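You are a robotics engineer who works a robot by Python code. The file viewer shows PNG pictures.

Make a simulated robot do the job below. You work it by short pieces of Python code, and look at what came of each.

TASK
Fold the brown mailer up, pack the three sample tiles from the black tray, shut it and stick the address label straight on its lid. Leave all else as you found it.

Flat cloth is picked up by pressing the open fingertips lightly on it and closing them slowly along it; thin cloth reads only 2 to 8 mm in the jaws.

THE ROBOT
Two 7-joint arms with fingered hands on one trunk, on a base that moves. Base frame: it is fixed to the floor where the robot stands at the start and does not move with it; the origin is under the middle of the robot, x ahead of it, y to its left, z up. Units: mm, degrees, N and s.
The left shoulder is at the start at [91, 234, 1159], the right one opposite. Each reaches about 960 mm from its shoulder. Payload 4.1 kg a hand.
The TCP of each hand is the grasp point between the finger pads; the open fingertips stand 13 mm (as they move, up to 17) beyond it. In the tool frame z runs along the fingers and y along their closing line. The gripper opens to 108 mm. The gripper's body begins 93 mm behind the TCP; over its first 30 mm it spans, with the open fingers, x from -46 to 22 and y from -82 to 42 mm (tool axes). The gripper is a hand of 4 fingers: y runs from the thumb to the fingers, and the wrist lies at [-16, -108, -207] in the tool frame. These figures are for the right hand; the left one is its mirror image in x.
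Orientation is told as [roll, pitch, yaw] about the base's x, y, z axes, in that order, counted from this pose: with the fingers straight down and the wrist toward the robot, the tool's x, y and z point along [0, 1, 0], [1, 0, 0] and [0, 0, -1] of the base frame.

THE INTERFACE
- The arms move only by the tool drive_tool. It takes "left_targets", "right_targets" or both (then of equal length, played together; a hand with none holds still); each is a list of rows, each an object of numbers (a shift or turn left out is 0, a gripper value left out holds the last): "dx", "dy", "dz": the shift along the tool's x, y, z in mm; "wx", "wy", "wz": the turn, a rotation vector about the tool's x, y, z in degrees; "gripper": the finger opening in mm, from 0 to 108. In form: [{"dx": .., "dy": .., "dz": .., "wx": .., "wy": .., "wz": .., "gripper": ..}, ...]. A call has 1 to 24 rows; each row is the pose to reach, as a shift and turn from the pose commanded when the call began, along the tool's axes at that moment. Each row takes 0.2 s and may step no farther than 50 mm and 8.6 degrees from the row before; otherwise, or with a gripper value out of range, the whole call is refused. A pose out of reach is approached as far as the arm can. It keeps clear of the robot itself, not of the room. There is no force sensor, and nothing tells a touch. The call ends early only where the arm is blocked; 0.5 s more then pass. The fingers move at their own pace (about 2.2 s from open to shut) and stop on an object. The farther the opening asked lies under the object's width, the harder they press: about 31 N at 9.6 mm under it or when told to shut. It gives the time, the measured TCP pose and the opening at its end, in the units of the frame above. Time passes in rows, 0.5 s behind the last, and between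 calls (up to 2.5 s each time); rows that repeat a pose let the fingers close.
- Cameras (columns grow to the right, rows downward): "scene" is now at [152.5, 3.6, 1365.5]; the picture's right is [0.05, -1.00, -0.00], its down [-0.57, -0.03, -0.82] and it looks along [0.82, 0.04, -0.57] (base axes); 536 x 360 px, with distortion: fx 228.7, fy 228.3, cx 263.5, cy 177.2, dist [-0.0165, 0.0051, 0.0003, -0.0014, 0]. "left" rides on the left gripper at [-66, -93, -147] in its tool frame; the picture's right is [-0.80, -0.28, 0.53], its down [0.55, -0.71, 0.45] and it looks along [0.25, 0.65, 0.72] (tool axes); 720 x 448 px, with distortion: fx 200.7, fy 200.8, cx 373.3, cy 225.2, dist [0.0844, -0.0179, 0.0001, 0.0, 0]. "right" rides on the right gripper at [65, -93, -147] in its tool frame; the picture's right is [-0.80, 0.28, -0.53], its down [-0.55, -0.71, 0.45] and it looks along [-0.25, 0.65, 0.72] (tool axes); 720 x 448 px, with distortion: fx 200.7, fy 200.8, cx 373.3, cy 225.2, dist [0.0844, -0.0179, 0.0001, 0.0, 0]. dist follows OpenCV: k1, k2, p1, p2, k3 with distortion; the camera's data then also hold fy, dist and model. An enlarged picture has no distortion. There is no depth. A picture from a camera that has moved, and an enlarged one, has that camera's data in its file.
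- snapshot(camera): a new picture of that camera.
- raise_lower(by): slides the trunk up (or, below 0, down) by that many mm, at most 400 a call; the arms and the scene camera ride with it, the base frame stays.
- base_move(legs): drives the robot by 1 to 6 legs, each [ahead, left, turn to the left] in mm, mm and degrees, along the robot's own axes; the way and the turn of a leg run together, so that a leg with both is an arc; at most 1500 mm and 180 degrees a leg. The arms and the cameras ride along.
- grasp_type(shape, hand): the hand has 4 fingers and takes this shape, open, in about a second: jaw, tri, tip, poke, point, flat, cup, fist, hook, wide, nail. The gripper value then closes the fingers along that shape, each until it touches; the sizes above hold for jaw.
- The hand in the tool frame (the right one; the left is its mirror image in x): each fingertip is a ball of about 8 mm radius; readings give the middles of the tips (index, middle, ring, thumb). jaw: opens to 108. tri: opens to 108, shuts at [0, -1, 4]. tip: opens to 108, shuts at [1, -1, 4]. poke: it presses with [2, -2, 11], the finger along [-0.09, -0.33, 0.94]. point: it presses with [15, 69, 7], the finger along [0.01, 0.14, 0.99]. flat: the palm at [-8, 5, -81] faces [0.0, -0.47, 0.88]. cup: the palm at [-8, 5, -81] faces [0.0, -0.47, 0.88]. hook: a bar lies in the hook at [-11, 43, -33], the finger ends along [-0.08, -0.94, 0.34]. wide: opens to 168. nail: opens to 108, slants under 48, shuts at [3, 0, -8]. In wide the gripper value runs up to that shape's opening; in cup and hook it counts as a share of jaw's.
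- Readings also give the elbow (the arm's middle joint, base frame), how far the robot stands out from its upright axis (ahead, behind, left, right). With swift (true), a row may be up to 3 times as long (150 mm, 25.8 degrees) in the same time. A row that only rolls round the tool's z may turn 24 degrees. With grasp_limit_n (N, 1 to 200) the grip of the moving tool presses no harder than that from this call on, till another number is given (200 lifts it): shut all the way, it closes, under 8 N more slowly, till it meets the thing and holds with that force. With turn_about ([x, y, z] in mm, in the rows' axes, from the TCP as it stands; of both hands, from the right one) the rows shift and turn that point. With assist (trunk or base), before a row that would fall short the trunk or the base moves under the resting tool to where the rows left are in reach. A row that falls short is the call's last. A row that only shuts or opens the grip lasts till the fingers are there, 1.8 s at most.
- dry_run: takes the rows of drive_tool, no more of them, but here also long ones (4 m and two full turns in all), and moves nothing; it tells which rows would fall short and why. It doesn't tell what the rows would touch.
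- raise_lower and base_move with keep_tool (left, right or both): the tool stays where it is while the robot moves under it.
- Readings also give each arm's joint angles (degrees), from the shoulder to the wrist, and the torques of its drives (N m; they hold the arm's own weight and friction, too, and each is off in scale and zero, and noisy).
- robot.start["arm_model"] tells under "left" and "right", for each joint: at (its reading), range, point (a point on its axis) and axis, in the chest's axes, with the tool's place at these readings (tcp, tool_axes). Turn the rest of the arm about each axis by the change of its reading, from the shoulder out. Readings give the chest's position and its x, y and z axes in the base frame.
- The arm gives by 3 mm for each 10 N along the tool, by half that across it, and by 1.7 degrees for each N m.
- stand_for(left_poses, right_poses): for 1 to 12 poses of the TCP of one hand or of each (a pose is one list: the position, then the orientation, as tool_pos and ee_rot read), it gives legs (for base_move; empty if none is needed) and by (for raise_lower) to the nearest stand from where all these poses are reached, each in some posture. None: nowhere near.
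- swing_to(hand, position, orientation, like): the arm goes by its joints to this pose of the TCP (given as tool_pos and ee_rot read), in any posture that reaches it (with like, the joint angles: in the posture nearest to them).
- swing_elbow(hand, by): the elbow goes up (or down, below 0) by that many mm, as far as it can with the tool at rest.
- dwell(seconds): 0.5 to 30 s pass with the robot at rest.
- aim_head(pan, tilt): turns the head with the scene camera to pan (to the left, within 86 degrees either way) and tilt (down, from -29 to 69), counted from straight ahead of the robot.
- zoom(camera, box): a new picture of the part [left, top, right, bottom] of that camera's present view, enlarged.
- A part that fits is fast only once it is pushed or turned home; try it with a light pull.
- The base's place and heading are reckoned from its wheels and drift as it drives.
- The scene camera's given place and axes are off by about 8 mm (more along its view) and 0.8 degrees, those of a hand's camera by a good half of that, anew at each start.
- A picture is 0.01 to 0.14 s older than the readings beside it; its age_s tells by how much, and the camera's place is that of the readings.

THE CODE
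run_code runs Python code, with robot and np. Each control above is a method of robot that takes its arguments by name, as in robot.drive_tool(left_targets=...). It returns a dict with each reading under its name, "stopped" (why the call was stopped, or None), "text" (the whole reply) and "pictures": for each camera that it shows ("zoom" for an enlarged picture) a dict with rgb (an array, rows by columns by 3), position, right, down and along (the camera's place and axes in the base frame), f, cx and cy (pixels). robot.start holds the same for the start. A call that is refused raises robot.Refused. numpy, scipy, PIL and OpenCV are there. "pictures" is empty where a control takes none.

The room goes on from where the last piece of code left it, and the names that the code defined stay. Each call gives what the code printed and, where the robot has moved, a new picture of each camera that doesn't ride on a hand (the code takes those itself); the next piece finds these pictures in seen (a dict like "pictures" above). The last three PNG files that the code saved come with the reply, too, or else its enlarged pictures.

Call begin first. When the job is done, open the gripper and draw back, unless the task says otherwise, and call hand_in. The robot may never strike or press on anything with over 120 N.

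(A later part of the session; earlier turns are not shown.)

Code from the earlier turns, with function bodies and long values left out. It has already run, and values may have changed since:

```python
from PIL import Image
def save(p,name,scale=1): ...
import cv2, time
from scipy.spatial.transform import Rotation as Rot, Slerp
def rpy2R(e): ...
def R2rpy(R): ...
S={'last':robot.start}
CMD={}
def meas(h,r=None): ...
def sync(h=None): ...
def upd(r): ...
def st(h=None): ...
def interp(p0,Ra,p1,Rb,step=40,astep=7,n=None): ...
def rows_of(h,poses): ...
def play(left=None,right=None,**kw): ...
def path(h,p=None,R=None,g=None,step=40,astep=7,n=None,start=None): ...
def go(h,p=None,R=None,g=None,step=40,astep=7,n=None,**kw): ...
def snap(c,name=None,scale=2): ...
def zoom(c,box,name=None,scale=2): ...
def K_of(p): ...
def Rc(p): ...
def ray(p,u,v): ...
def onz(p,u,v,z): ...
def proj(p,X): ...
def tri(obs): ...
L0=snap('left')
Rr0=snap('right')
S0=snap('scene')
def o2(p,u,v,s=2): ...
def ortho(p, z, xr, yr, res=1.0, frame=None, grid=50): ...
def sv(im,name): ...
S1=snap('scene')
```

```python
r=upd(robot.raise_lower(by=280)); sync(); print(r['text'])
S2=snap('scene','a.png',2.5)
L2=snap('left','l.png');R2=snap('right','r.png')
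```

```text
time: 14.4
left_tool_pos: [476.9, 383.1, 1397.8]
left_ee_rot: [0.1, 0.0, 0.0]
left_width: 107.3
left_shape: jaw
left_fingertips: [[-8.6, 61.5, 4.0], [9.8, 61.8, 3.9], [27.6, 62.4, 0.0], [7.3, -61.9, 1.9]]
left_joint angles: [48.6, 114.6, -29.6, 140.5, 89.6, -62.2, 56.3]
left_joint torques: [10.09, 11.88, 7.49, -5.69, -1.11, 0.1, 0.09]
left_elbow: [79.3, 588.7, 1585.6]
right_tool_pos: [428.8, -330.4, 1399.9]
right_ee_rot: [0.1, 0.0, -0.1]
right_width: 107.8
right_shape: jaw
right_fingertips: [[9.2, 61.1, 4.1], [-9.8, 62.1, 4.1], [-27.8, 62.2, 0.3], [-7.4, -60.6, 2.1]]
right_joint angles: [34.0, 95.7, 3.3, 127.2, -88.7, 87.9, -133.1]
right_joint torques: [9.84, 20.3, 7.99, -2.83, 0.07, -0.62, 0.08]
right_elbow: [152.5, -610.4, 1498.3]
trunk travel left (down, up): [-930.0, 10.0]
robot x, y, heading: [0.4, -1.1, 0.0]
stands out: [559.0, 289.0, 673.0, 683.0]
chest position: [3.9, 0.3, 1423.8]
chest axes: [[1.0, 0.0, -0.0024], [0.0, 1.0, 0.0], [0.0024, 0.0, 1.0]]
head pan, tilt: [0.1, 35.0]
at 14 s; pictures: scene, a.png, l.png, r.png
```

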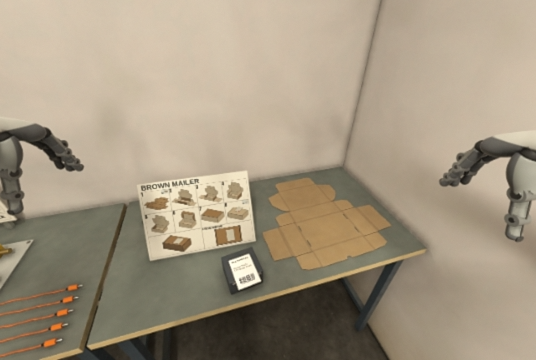

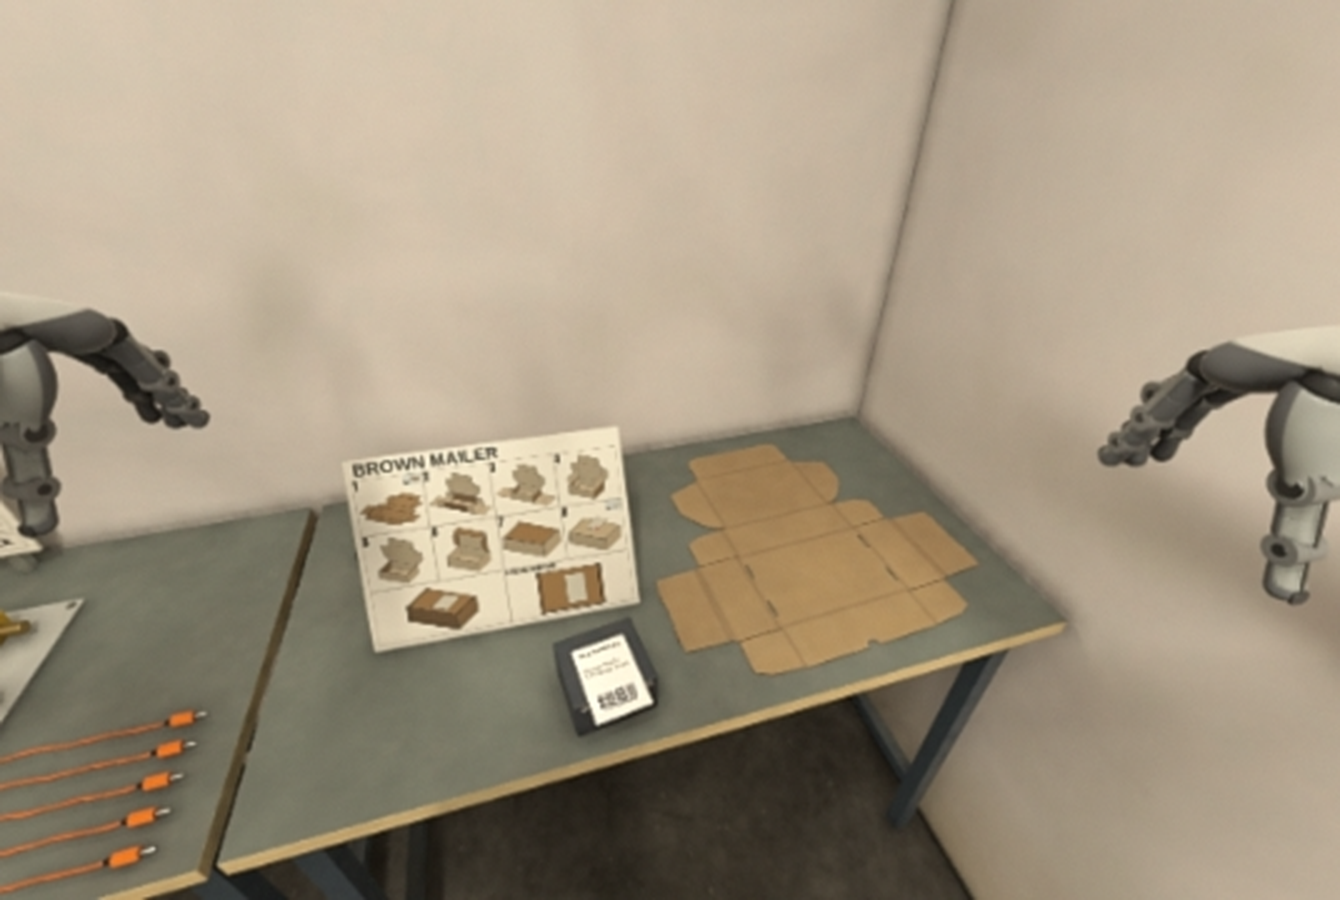

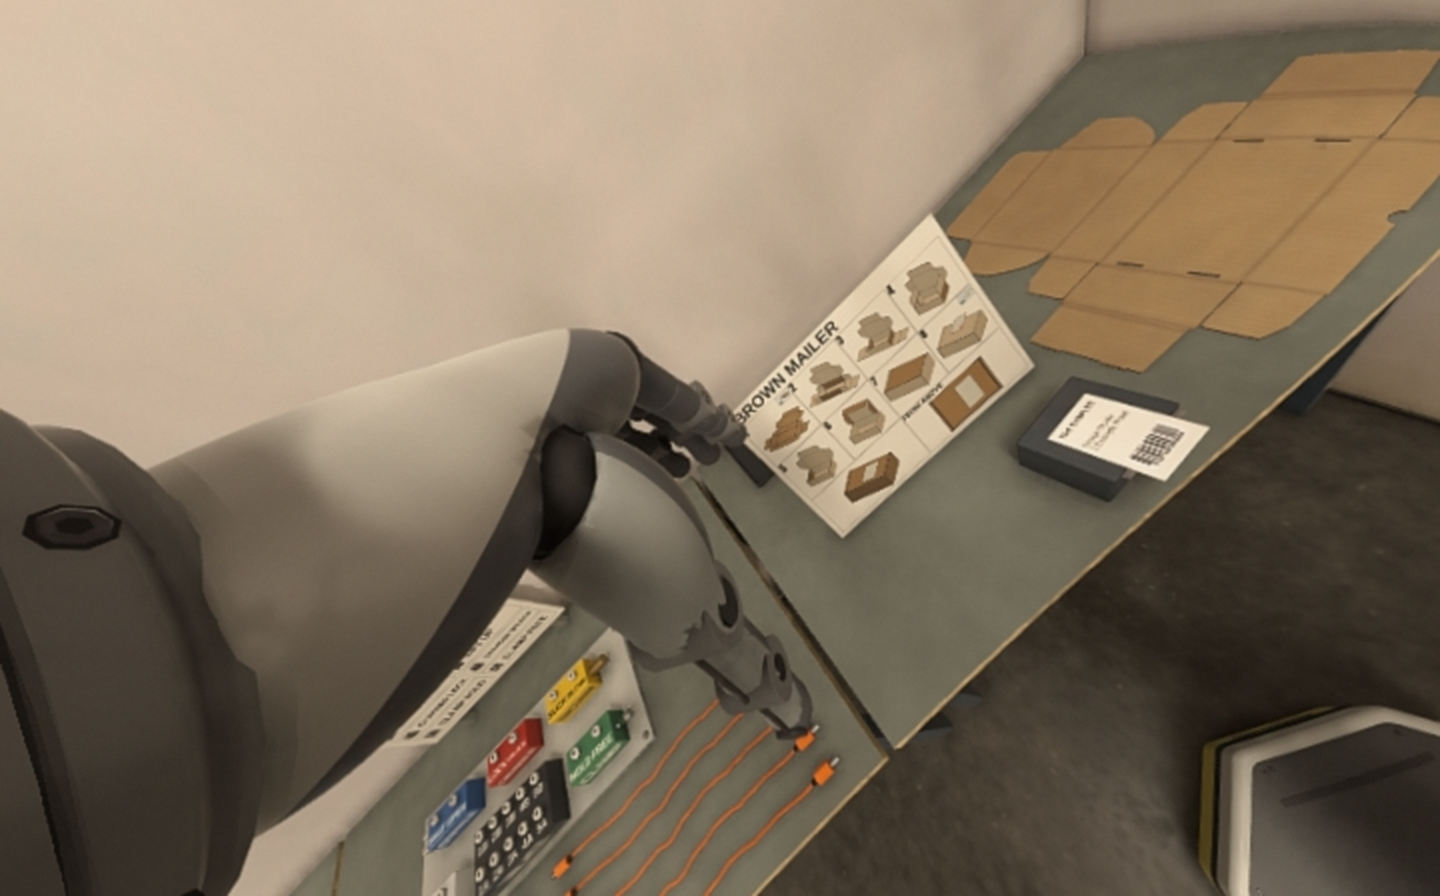

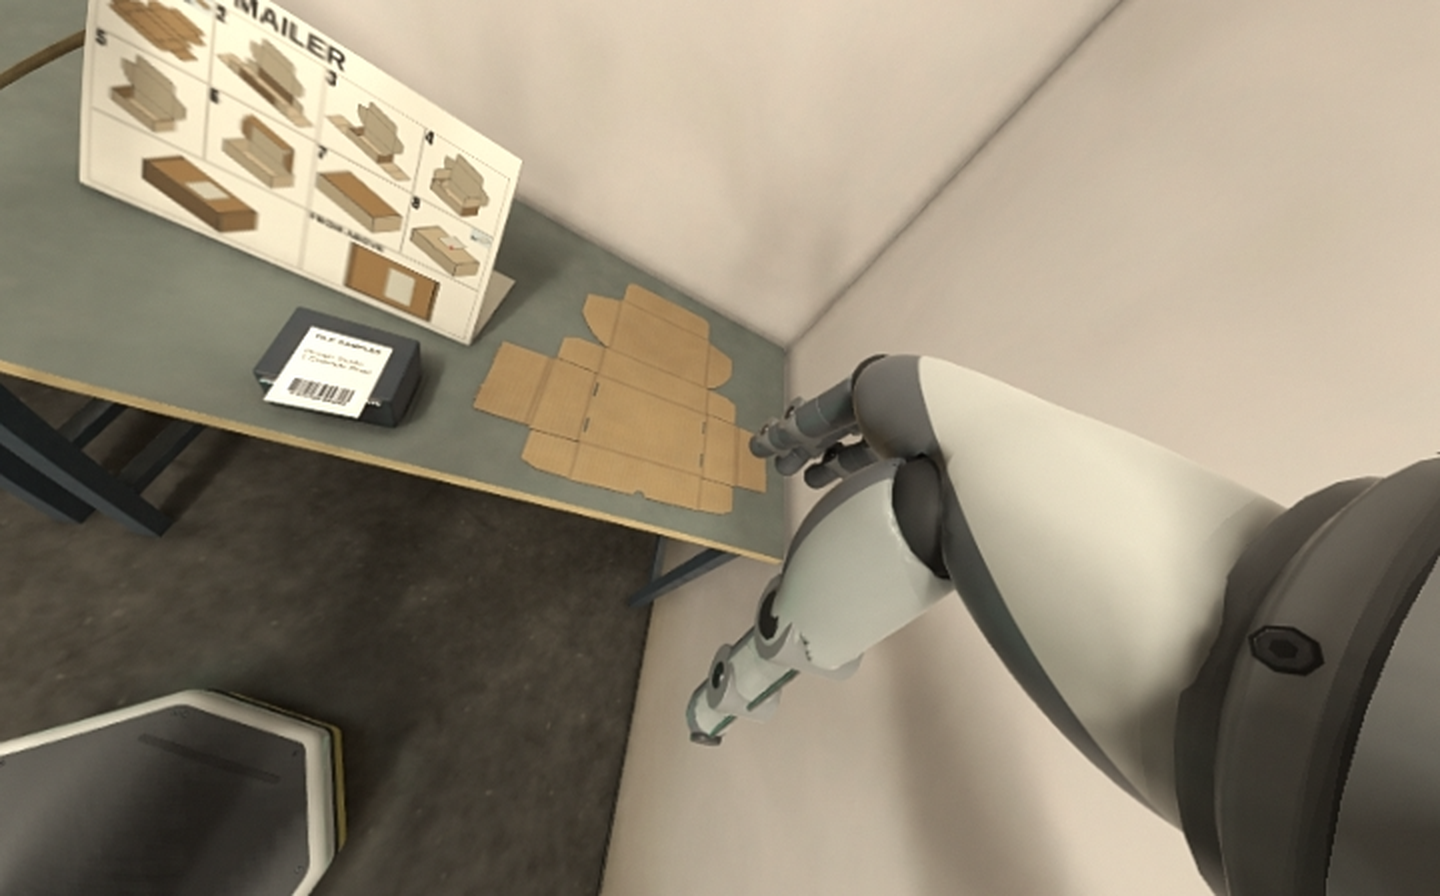

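```python
r=go('left',[880,480,1360],[0,0,0]); st()
L3=snap('left','l.png')
```

```text
left pos [ 872.5  477.3 1363.9] rot [0.1 0.1 0. ] w 107.3 | cmd-meas [ 7.5  2.7 -3.9] t 17.5
right pos [ 428.4 -329.5 1400. ] rot [ 0.   0.  -0.1] w 107.8 | cmd-meas [ 0.4 -0.9 -0.1] t 17.5
at 18 s; pictures: scene, l.png
```

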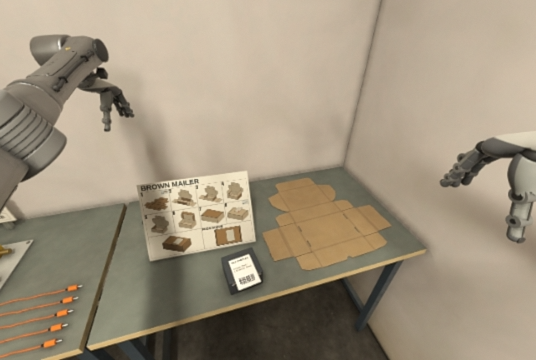

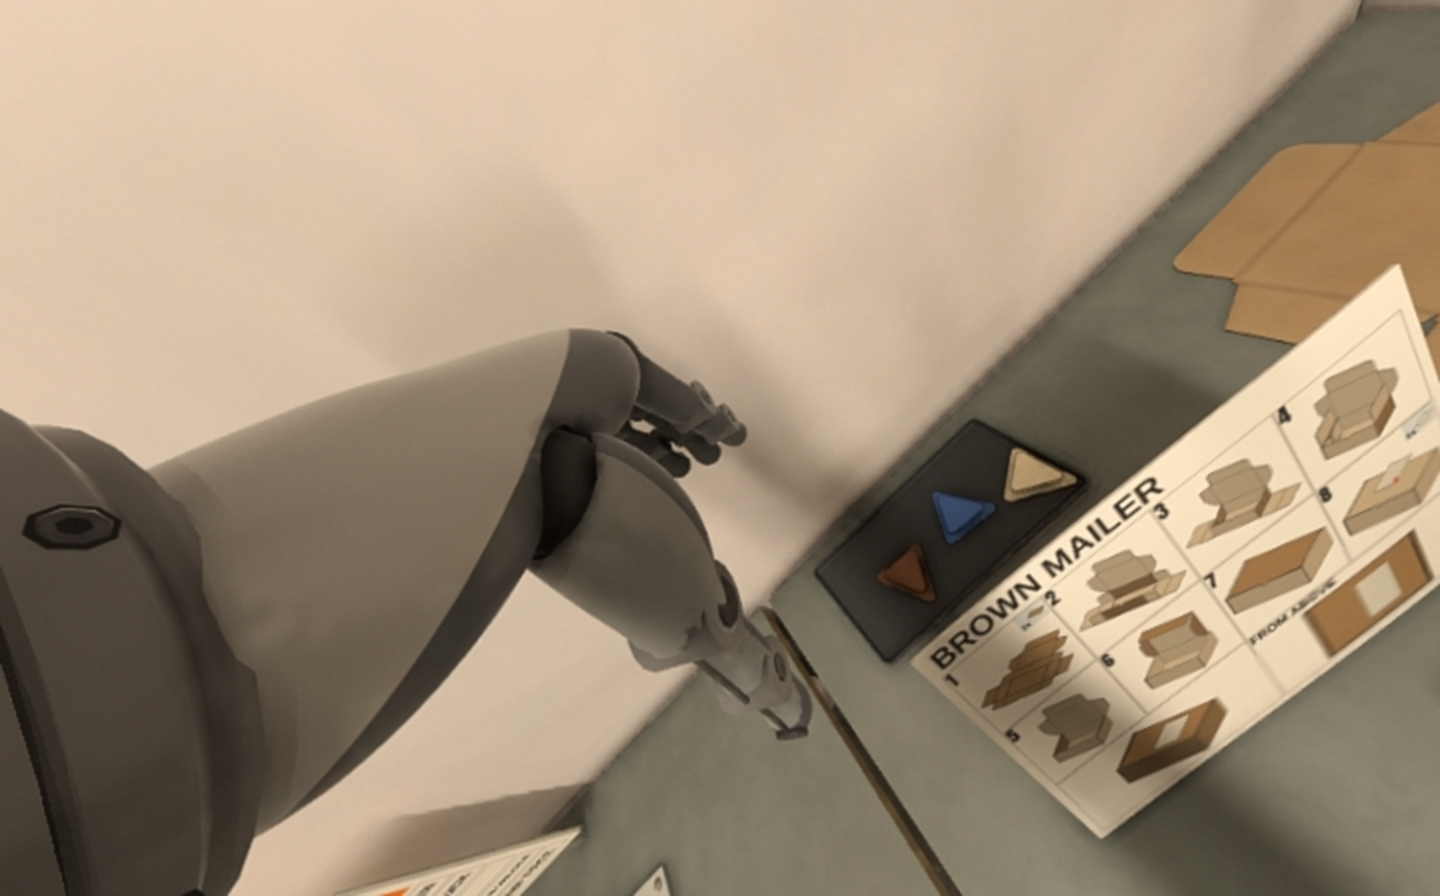

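```python
r=upd(robot.dwell(seconds=1)); st('left')
L3=snap('left')
Z3=zoom('left',[395,195,565,345],'z.png',1.8)
sv(ortho(L3,870,(650,1300),(-100,750),0.8,grid=50),'o.png')
print('board TL',tri([o2(L3,912,657),o2(S2,342,462,2.5)]),'TR',tri([o2(L3,1396,264),o2(S2,618,427,2.5),o2(R2,522,161)]),'BL',tri([o2(L3,1102,837),o2(S2,375,650,2.5),o2(R2,80,181)]))
```

```text
left pos [ 873.   476.8 1364.3] rot [0.2 0.  0. ] w 107.3 | cmd-meas [ 7.   3.2 -4.3] t 18.5
board TL (array([ 842. ,  482. , 1124.1]), array([0.9, 0.9])) TR (array([ 936.1,   70.9, 1123.6]), array([1.5, 2.1, 3.5])) BL (array([693.6, 447.8, 860.9]), array([1. , 3.1, 2.9]))
at 19 s; pictures: scene, z.png, o.png
```

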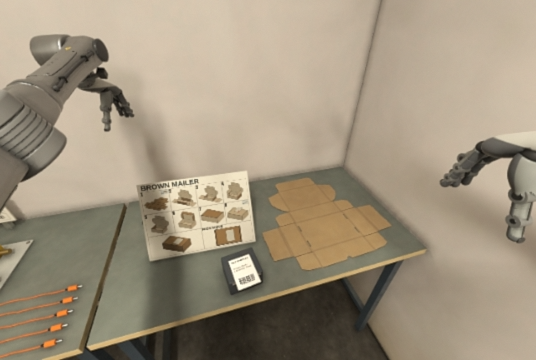

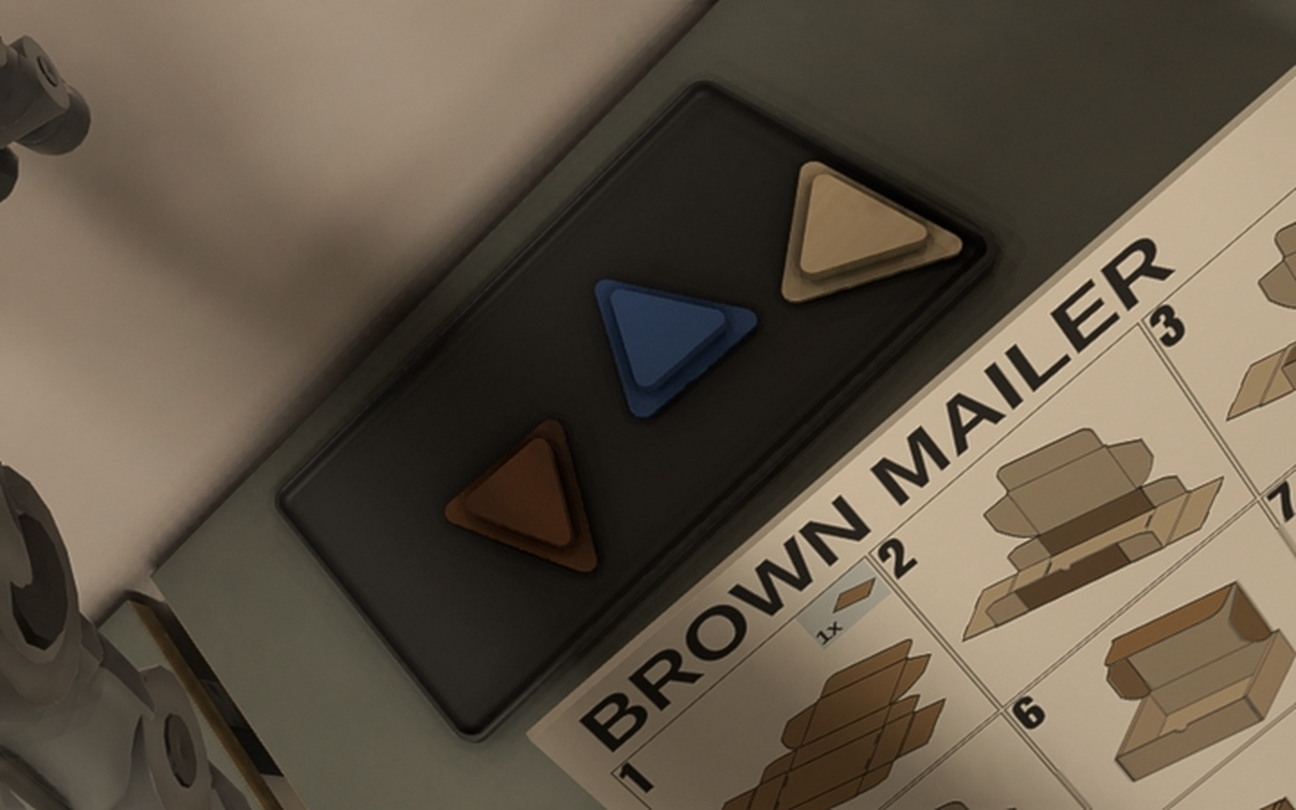

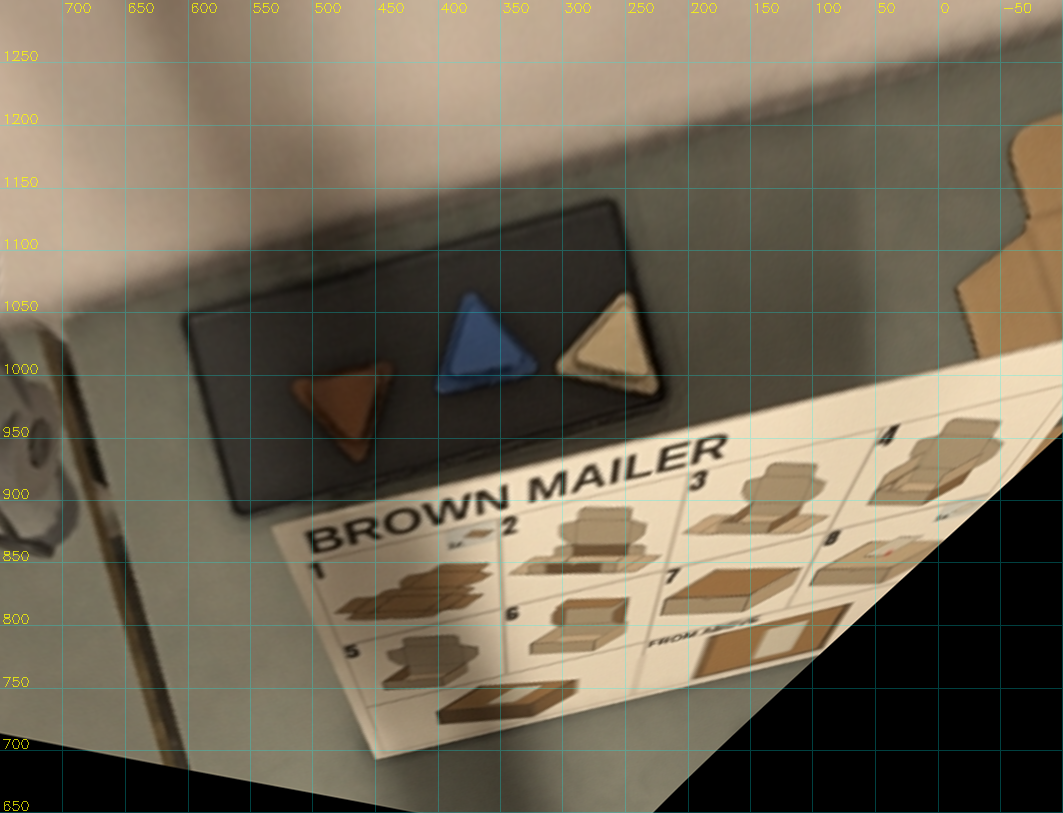

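```python
sync()
r=go('left',[520,250,1380],[0,0,0]); st()
sync('left'); r=go('left',[520,250,1380],[0,0,0]); st('left')
sync('left'); r=go('left',[520,250,1380],[0,0,0]); st('left')
d=robot.dry_run(right_targets=rows_of('right',[(np.array([600,-250,1200.]),rpy2R([0,0,30]))])); print(d)
print(robot.stand_for(right_poses=[[900,-400,900,0,0,16]],left_poses=[[800,-200,900,0,0,0]]))
print([m for m in dir(robot) if not m.startswith('_')])
```

```text
left pos [ 518.   251.8 1381.7] rot [ 0.  -0.1  0. ] w 107.3 | cmd-meas [ 2.  -1.8 -1.7] t 21.7
right pos [ 429.  -330.7 1399.5] rot [ 0.1  0.1 -0.1] w 107.8 | cmd-meas [-0.1  0.2  0.1] t 21.7
left pos [ 519.3  248.8 1379.2] rot [0. 0. 0.] w 107.3 | cmd-meas [0.7 1.2 0.8] t 22.8
left pos [ 518.   250.1 1378.4] rot [-0.1 -0.1  0. ] w 107.3 | cmd-meas [ 2.  -0.1  1.6] t 23.5
{'stopped': None, 'text': 'every row is in reach\nright fingertips at the last pose, as now bent (base frame): [[648.0, -211.0, 1196.0], [659.0, -227.0, 1196.0], [668.0, -242.0, 1200.0], [551.0, -286.0, 1198.0]]', 'every row is in reach': '', 'right fingertips at the last pose, as now bent (base frame)': [[648.0, -211.0, 1196.0], [659.0, -227.0, 1196.0], [668.0, -242.0, 1200.0], [551.0, -286.0, 1198.0]], 'pictures': {}}
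{'stopped': None, 'text': 'legs: [[225.0, -75.0, 0.0]]\nby: -100.0', 'legs': [[225.0, -75.0, 0.0]], 'by': -100.0, 'pictures': {}}
['Refused', 'start']
at 23 s; pictures: scene
```

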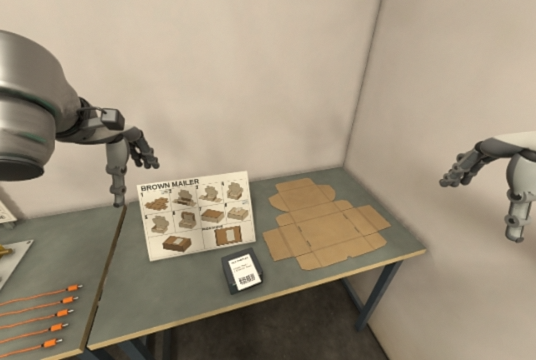

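```python
r=play(left=path('left',[480,330,1380],[0,0,0]),right=path('right',[520,-20,1430],[0,0,70]))
r=upd(robot.aim_head(pan=-5,tilt=22)); st()
p=snap('scene','a.png',2)
print(S['last']['right_elbow'],S['last']['right_joint angles'])
```

```text
left pos [ 483.1  334.2 1380.5] rot [-0.3  0.4 -0.1] w 107.3 | cmd-meas [-3.1 -4.2 -0.5] t 28.1
right pos [ 511.4  -47.9 1425.4] rot [-0.2  0.2 63.6] w 107.8 | cmd-meas [ 8.6 27.9  4.6] t 28.1
[431.3, -416.1, 1440.4] [75.5, 46.0, -30.3, 104.9, -89.9, 90.9, -172.0]
at 28 s; pictures: scene, a.png
```

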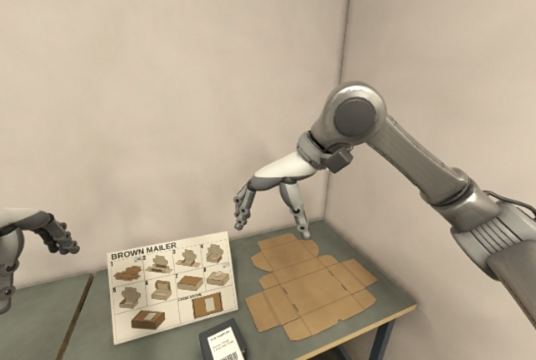

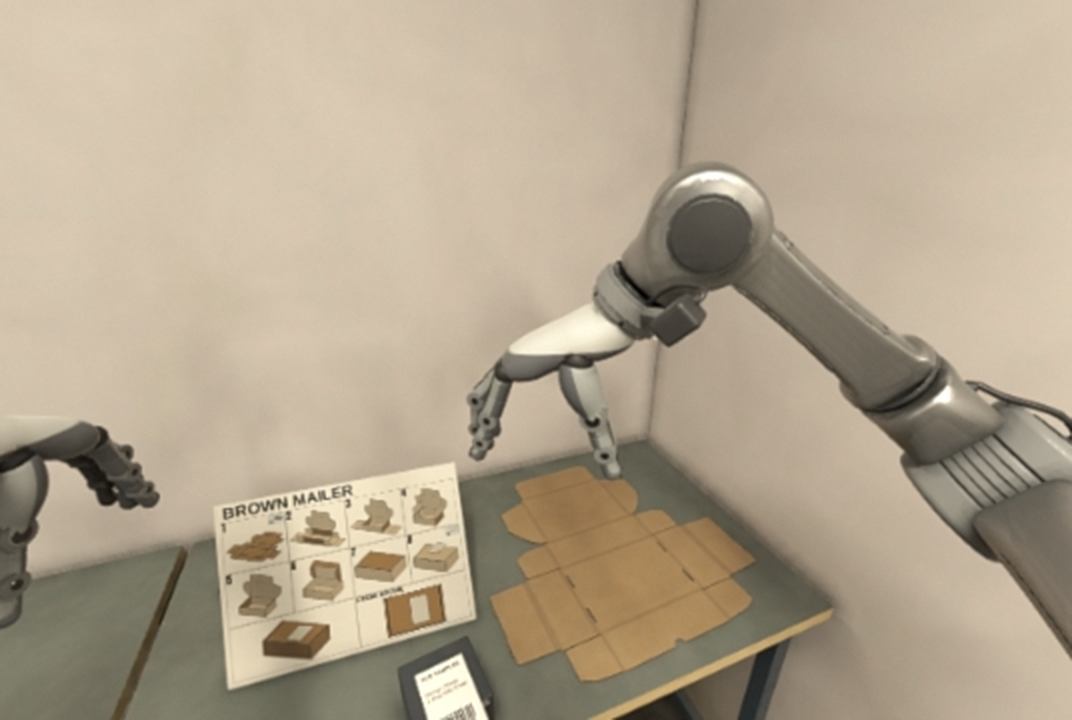

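```python
AM=robot.start['arm_model']
def chest(r=None):
    r=r or S['last']; return np.array(r['chest position'],float), np.array(r['chest axes'],float).T
def rod(a,t):
    K=np.array([[0,-a[2],a[1]],[a[2],0,-a[0]],[-a[1],a[0],0]]); return np.eye(3)+np.sin(t)*K+(1-np.cos(t))*K@K
MA={h:dict(at=np.array(AM[h]['at']),pt=np.array(AM[h]['point']),ax=np.array(AM[h]['axis'])/np.linalg.norm(AM[h]['axis'],axis=1)[:,None],tcp=np.array(AM[h]['tcp']),R=np.array(AM[h]['tool_axes']).T,rng=np.array(AM[h]['range'])) for h in AM}
def fk(h,q,ch=None):
    m=MA[h]; cp,cR=ch or chest(); R=cR.copy(); t=cp.copy(); P=[];A=[]
    for i in range(7):
        P.append(R@m['pt'][i]+t); A.append(R@m['ax'][i])
        Ri=rod(m['ax'][i],np.radians(q[i]-m['at'][i])); t=t+R@(m['pt'][i]-Ri@m['pt'][i]); R=R@Ri
    return R@m['tcp']+t, R@m['R'], np.array(P), np.array(A)
def ik(h,p,R,q0,ch=None,it=60,null=None):
    m=MA[h]; q=np.array(q0,float)
    for k in range(it):
        t,Rt,P,A=fk(h,q,ch)
        e=np.r_[(p-t)/300,Rot.from_matrix(R@Rt.T).as_rotvec()]
        if np.linalg.norm(e)<3e-4 and (null is None or k>25): break
        J=np.vstack([np.cross(A,t-P).T/300,A.T])
        Ji=J.T@np.linalg.inv(J@J.T+1e-3*np.eye(6)); dq=Ji@e
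        if null is not None and k<25: dq+=(np.eye(7)-Ji@J)@null(q,P,A)
        s=np.abs(dq).max(); 
        if s>0.35: dq*=0.35/s
        q=np.clip(q+np.degrees(dq),m['rng'][:,0],m['rng'][:,1])
    t,Rt,P,A=fk(h,q,ch)
    err=np.linalg.norm(p-t)+5*np.degrees(np.linalg.norm(Rot.from_matrix(R@Rt.T).as_rotvec()))
    return q,err,P
def ikall(h,p,R,ch=None,n=30,seed=0):
    rg=np.random.default_rng(seed); m=MA[h]; out=[]
    for i in range(n):
        q,e,P=ik(h,np.array(p,float),R,m['rng'][:,0]+(m['rng'][:,1]-m['rng'][:,0])*rg.uniform(.15,.85,7),ch)
        if e<2: out.append((q,np.minimum(q-m['rng'][:,0],m['rng'][:,1]-q).min(),P))
    return out
def qnow(h): return np.array(S['last'][h+'_joint angles'])
for h in ['left','right']:
    t,Rt,P,A=fk(h,qnow(h)); print(h,t,meas(h)[0],R2rpy(Rt),P[3],S['last'][h+'_elbow']); print((P-t)@Rt)
for q,mg,P in sorted(ikall('right',[520,-20,1430],rpy2R([0,0,80])),key=lambda a:a[2][3][2]): print(q,round(mg),P[3])
```

```text
left [ 478.2  335.3 1381.5] [ 483.1  334.2 1380.5] [-0.4  0.1 -0.1] [ 263.9  567.5 1341.6] [264.2, 564.4, 1343.7]
[[-168.3 -407.2  -44.8]
 [ -96.  -394.   -49.5]
 [   3.7 -347.3  -16.9]
 [ 232.  -214.7   38.6]
 [ 161.  -176.9  -36.8]
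 [  16.2 -108.2 -206.9]
 [  16.2  -75.1 -163. ]]
right [ 506.2  -45.4 1427.7] [ 511.4  -47.9 1425.4] [-0.5  0.1 63.7] [ 431.  -412.4 1438.2] [431.3, -416.1, 1440.4]
[[ 338.  -298.6   -2.9]
 [ 288.5 -350.9  -18.1]
 [ 174.4 -361.8   -9.5]
 [ -95.4 -362.3   -8.9]
 [-111.9 -276.3  -75.9]
 [ -16.1 -108.2 -207. ]
 [ -16.1  -75.1 -163. ]]
[  67.8   21.5  -10.7  118.7   86.1 -115.    12.1] 0 [ 456.7 -288.8 1338.3]
[  68.4   24.2  -12.9  118.8   87.7 -111.8   12.2] 3 [ 456.4 -304.1 1347. ]
[  69.5   20.9   -7.5   95.5 -103.4  115.   168. ] 0 [ 460.3 -283.6 1348.5]
[  68.8   26.4  -14.6  118.8   88.8 -109.4   12.3] 6 [ 455.8 -315.5 1354.3]
[ 70.6  26.2 -13.5  95.3 -98.1 108.8 169.2] 3 [ 459.3 -311.8 1365.8]
[ 72.3  36.4 -23.4 119.   94.2 -97.3  12. ] 18 [ 448.7 -366.1 1397. ]
[ 74.   39.9 -26.9 119.   96.1 -92.9  11.7] 22 [ 444.4 -381.8 1415. ]
[110.   61.  -90.1  99.8 -47.6  52.5 152.1] 20 [ 371.4 -429.  1626.1]
[ 150.3  -23.   141.3   95.8  -81.4 -106.6 -106.7] 0 [ 254.    72.  1640.3]
[ 150.4  -23.   141.5   95.8  -81.6 -106.5 -106.7] 0 [ 253.6   72.1 1640.5]
[153.2 -23.  146.3 119.2  91.8 105.2  50.5] 0 [ 241.1   75.6 1646.2]
[ 152.9  -20.   147.    95.6  -84.9 -102.3 -107.2] 0 [ 247.7   63.1 1660.2]
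[117.6  62.6 -87.4 118.2 125.6 -46.3  -5.7] 26 [ 347.5 -426.1 1663.5]
[ 145.9   51.4 -144.4  110.3   10.6   34.2  103. ] 3 [ 287.5 -339.8 1771. ]
[ 147.6   49.9 -147.   111.2   15.3   34.2   98.9] 0 [ 282.1 -329.7 1778. ]
[ 153.8   41.5 -138.8  104.4 -164.   -37.9  -65.9] 0 [ 259.6 -264.9 1805.5]
at 28 s; pictures: none, as the robot has not moved
```

```python
def swing(h,p,R,like=None):
    e=R if np.shape(R)==(3,) else R2rpy(R)
    kw={} if like is None else {'like':[float(x) for x in like]}
    r=upd(robot.swing_to(hand=h,position=[float(x) for x in p],orientation=[float(x) for x in e],**kw)); sync(h)
    if r['stopped']: print('STOPPED',r['stopped'])
    return r
r=swing('right',[470,-10,1480],[0,0,90],[74,40,-27,119,96,-93,12]); st(); print(qnow('right'))
def shape(h,s):
    return upd(robot.grasp_type(shape=s,hand=h))
def grip(h,g,n=1,**kw):
    p,R=CMD[h]; return play(**{h:[(p,R,g)]*n},**kw)
def handpic(h='right',cam='scene'):
    p0=snap(cam); c=proj(p0,meas(h)[0]+meas(h)[1]@np.array([0,10,-55]))[0]
    return zoom(cam,[c[0]-96,c[1]-64,c[0]+96,c[1]+64])
def toolortho(p,h='right',x=0,res=0.5,yr=(-130,140),zr=(-170,40)):
    t,R=meas(h); ys=np.arange(yr[1],yr[0],-res); zs=np.arange(zr[0],zr[1],res)
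    Z,Y=np.meshgrid(zs,ys,indexing='ij'); P=t+np.stack([np.full(Z.size,x),Y.ravel(),Z.ravel()],1)@R.T
    uv=proj(p,P).reshape(*Z.shape,2).astype('f'); im=cv2.remap(p['rgb'],uv[...,0],uv[...,1],cv2.INTER_CUBIC); ov=im.copy()
    for g in range(-160,41,20):
        r_=int((g-zr[0])/res); cv2.line(ov,(0,r_),(im.shape[1],r_),(0,0,255),1); cv2.putText(im,str(g),(2,r_-2),0,0.35,(0,0,255),1)
    for g in range(-120,141,20):
        c_=int((yr[1]-g)/res); cv2.line(ov,(c_,0),(c_,im.shape[0]),(0,0,255),1); cv2.putText(im,str(g),(c_+2,10),0,0.35,(0,0,255),1)
    return cv2.addWeighted(im,.8,ov,.2,0)
r=upd(robot.aim_head(pan=0,tilt=15))
HP={}
def rec(name):
    im=toolortho(handpic(),x=5); cv2.putText(im,name,(200,410),0,0.8,(255,0,0),2); HP[name]=im; print(name,S['last']['right_width'],S['last']['right_fingertips'])
rec('jaw108'); grip('right',40); rec('jaw40'); grip('right',0); rec('jaw0')
shape('right','nail'); grip('right',40); rec('nail40'); grip('right',15); rec('nail15'); grip('right',0); rec('nail0')
def sheet(names,fn,D=None,cols=3):
    D=D or HP
    ims=[D[n] for n in names]
    while len(ims)%cols: ims.append(ims[0]*0)
    sv(np.vstack([np.hstack(ims[i:i+cols]) for i in range(0,len(ims),cols)]),fn)
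sheet(['jaw108','jaw40','jaw0','nail40','nail15','nail0'],'h1.png')
```

```text
left pos [ 483.1  334.3 1380.4] rot [-0.3  0.4 -0.1] w 107.3 | cmd-meas [-3.1 -4.3 -0.4] t 34.5
right pos [ 470.2   -9.2 1479.2] rot [ 0.  -0.1 89.7] w 107.9 | cmd-meas [0. 0. 0.] t 34.5
[ 91.   53.  -41.1 119.9 115.5 -76.6   5. ]
jaw108 107.9 [[9.2, 61.1, 4.1], [-9.8, 62.1, 4.1], [-27.8, 62.2, 0.3], [-7.4, -60.6, 2.1]]
jaw40 38.2 [[8.0, 27.7, 4.2], [-9.5, 27.0, 4.9], [-25.9, 27.6, -0.7], [-2.1, -27.6, 2.9]]
jaw0 0.2 [[10.8, 2.7, 3.5], [-10.1, 1.8, 2.1], [-27.3, 4.3, -0.6], [1.5, -3.5, 2.6]]
nail40 38.0 [[0.9, 27.1, -6.7], [-10.6, -4.1, -50.9], [-26.6, -7.5, -60.2], [-1.6, -27.6, -9.3]]
nail15 15.0 [[1.4, 13.9, -7.7], [-8.6, -4.6, -50.7], [-26.6, -7.5, -60.2], [1.4, -15.6, -8.5]]
nail0 0.1 [[4.1, 3.4, -7.5], [-8.8, -4.6, -53.5], [-26.2, -8.0, -61.9], [3.5, -6.0, -10.1]]
at 45 s; pictures: scene, h1.png
```

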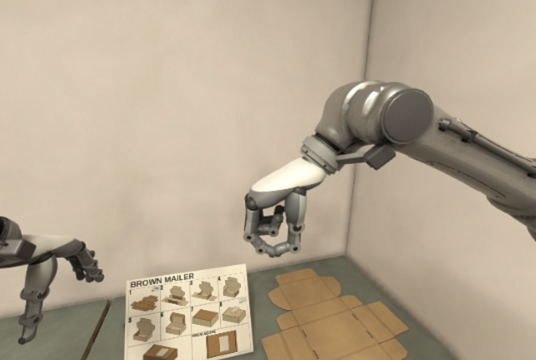

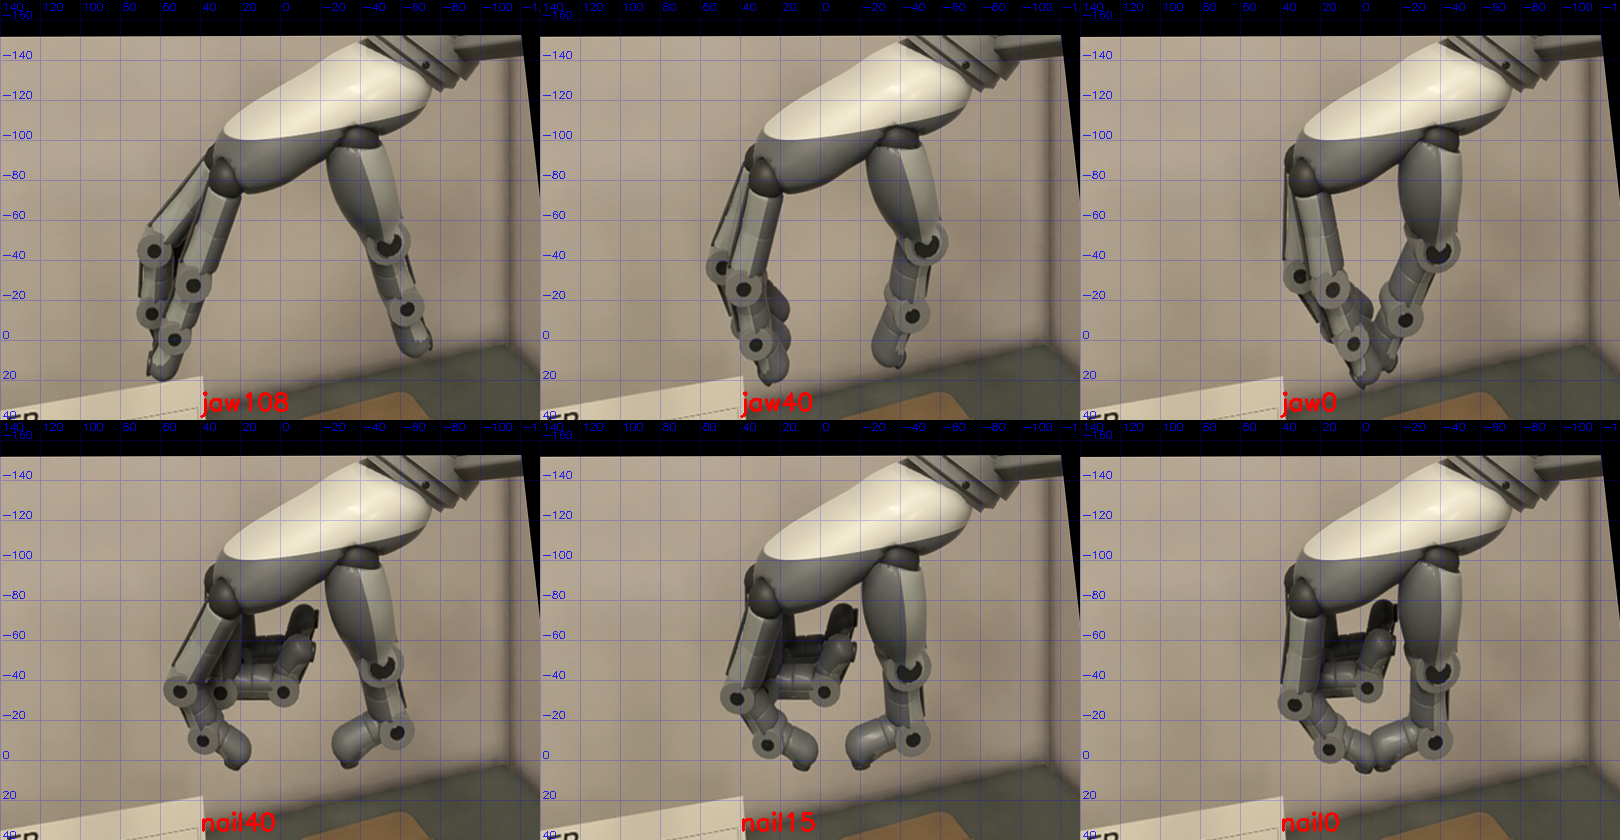

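```python
go('right',[480,-10,1620],[0,0,90]); r=upd(robot.aim_head(pan=0,tilt=0)); st('right')
grip('right',40); rec('nail40')
p0=snap('scene'); c=proj(p0,meas('right')[0])[0]; zoom('scene',[c[0]-45,c[1]-35,c[0]+45,c[1]+25],'n.png',2)
for s in ['point','poke','flat','fist','hook','cup','wide','tip']:
    shape('right',s); rec(s)
grip('right',0); rec('tip0')
shape('right','hook'); grip('right',50); rec('hook50')
shape('right','jaw'); grip('right',10); rec('jaw10')
sheet(['nail40','point','poke','flat','fist','hook'],'h1.png');sheet(['cup','wide','tip','tip0','hook50','jaw10'],'h2.png')
```

```text
right pos [ 479.5   -9.4 1619.9] rot [ 0.1 -0.1 90.3] w 0.1 | cmd-meas [ 0.5 -0.6  0.1] t 47.8
nail40 39.3 [[0.7, 28.3, -7.7], [-9.1, -3.7, -51.2], [-27.1, -8.3, -60.4], [-0.8, -28.3, -8.8]]
point 0.0 [[14.8, 72.6, -0.5], [-10.9, -7.1, -57.8], [-26.3, -11.4, -61.8], [10.8, 36.1, -28.8]]
poke 0.0 [[2.2, 4.6, 4.9], [-10.3, -4.2, -45.7], [-27.4, -7.8, -54.1], [6.6, -1.0, -42.4]]
flat 103.7 [[11.8, 102.2, -24.5], [-12.2, 112.7, -18.4], [-34.4, 97.3, -18.7], [14.0, 52.0, -28.9]]
fist 0.0 [[8.5, 16.8, -17.2], [-10.7, -8.5, -56.3], [-26.8, -12.2, -60.6], [10.4, 24.8, -30.0]]
hook 39.9 [[9.1, 52.5, -12.3], [-11.1, 43.0, -7.2], [-29.9, 35.9, -16.2], [11.8, 46.9, -23.1]]
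cup 55.2 [[19.5, 105.3, -27.6], [-10.2, 116.0, -21.6], [-40.9, 106.6, -28.1], [10.0, 36.9, -14.8]]
wide 163.1 [[8.2, 91.3, -18.9], [-10.1, 91.7, -19.3], [-28.6, 92.6, -23.2], [-9.3, -85.8, -12.1]]
tip 107.8 [[0.9, 61.5, 2.6], [-10.5, -3.0, -49.7], [-28.2, -6.9, -57.0], [-7.8, -61.9, 2.0]]
tip0 0.2 [[2.1, 5.5, 4.8], [-10.0, -3.8, -50.1], [-27.4, -7.4, -60.1], [0.9, -9.9, 3.9]]
hook50 19.9 [[9.0, 51.0, -17.1], [-10.2, 5.7, -41.5], [-28.4, 3.4, -47.1], [12.0, 44.1, -22.1]]
jaw10 8.6 [[9.5, 12.4, 4.9], [-10.3, 12.4, 3.6], [-27.3, 13.6, -0.8], [0.2, -13.5, 3.4]]
at 70 s; pictures: scene, n.png, h1.png, h2.png
```

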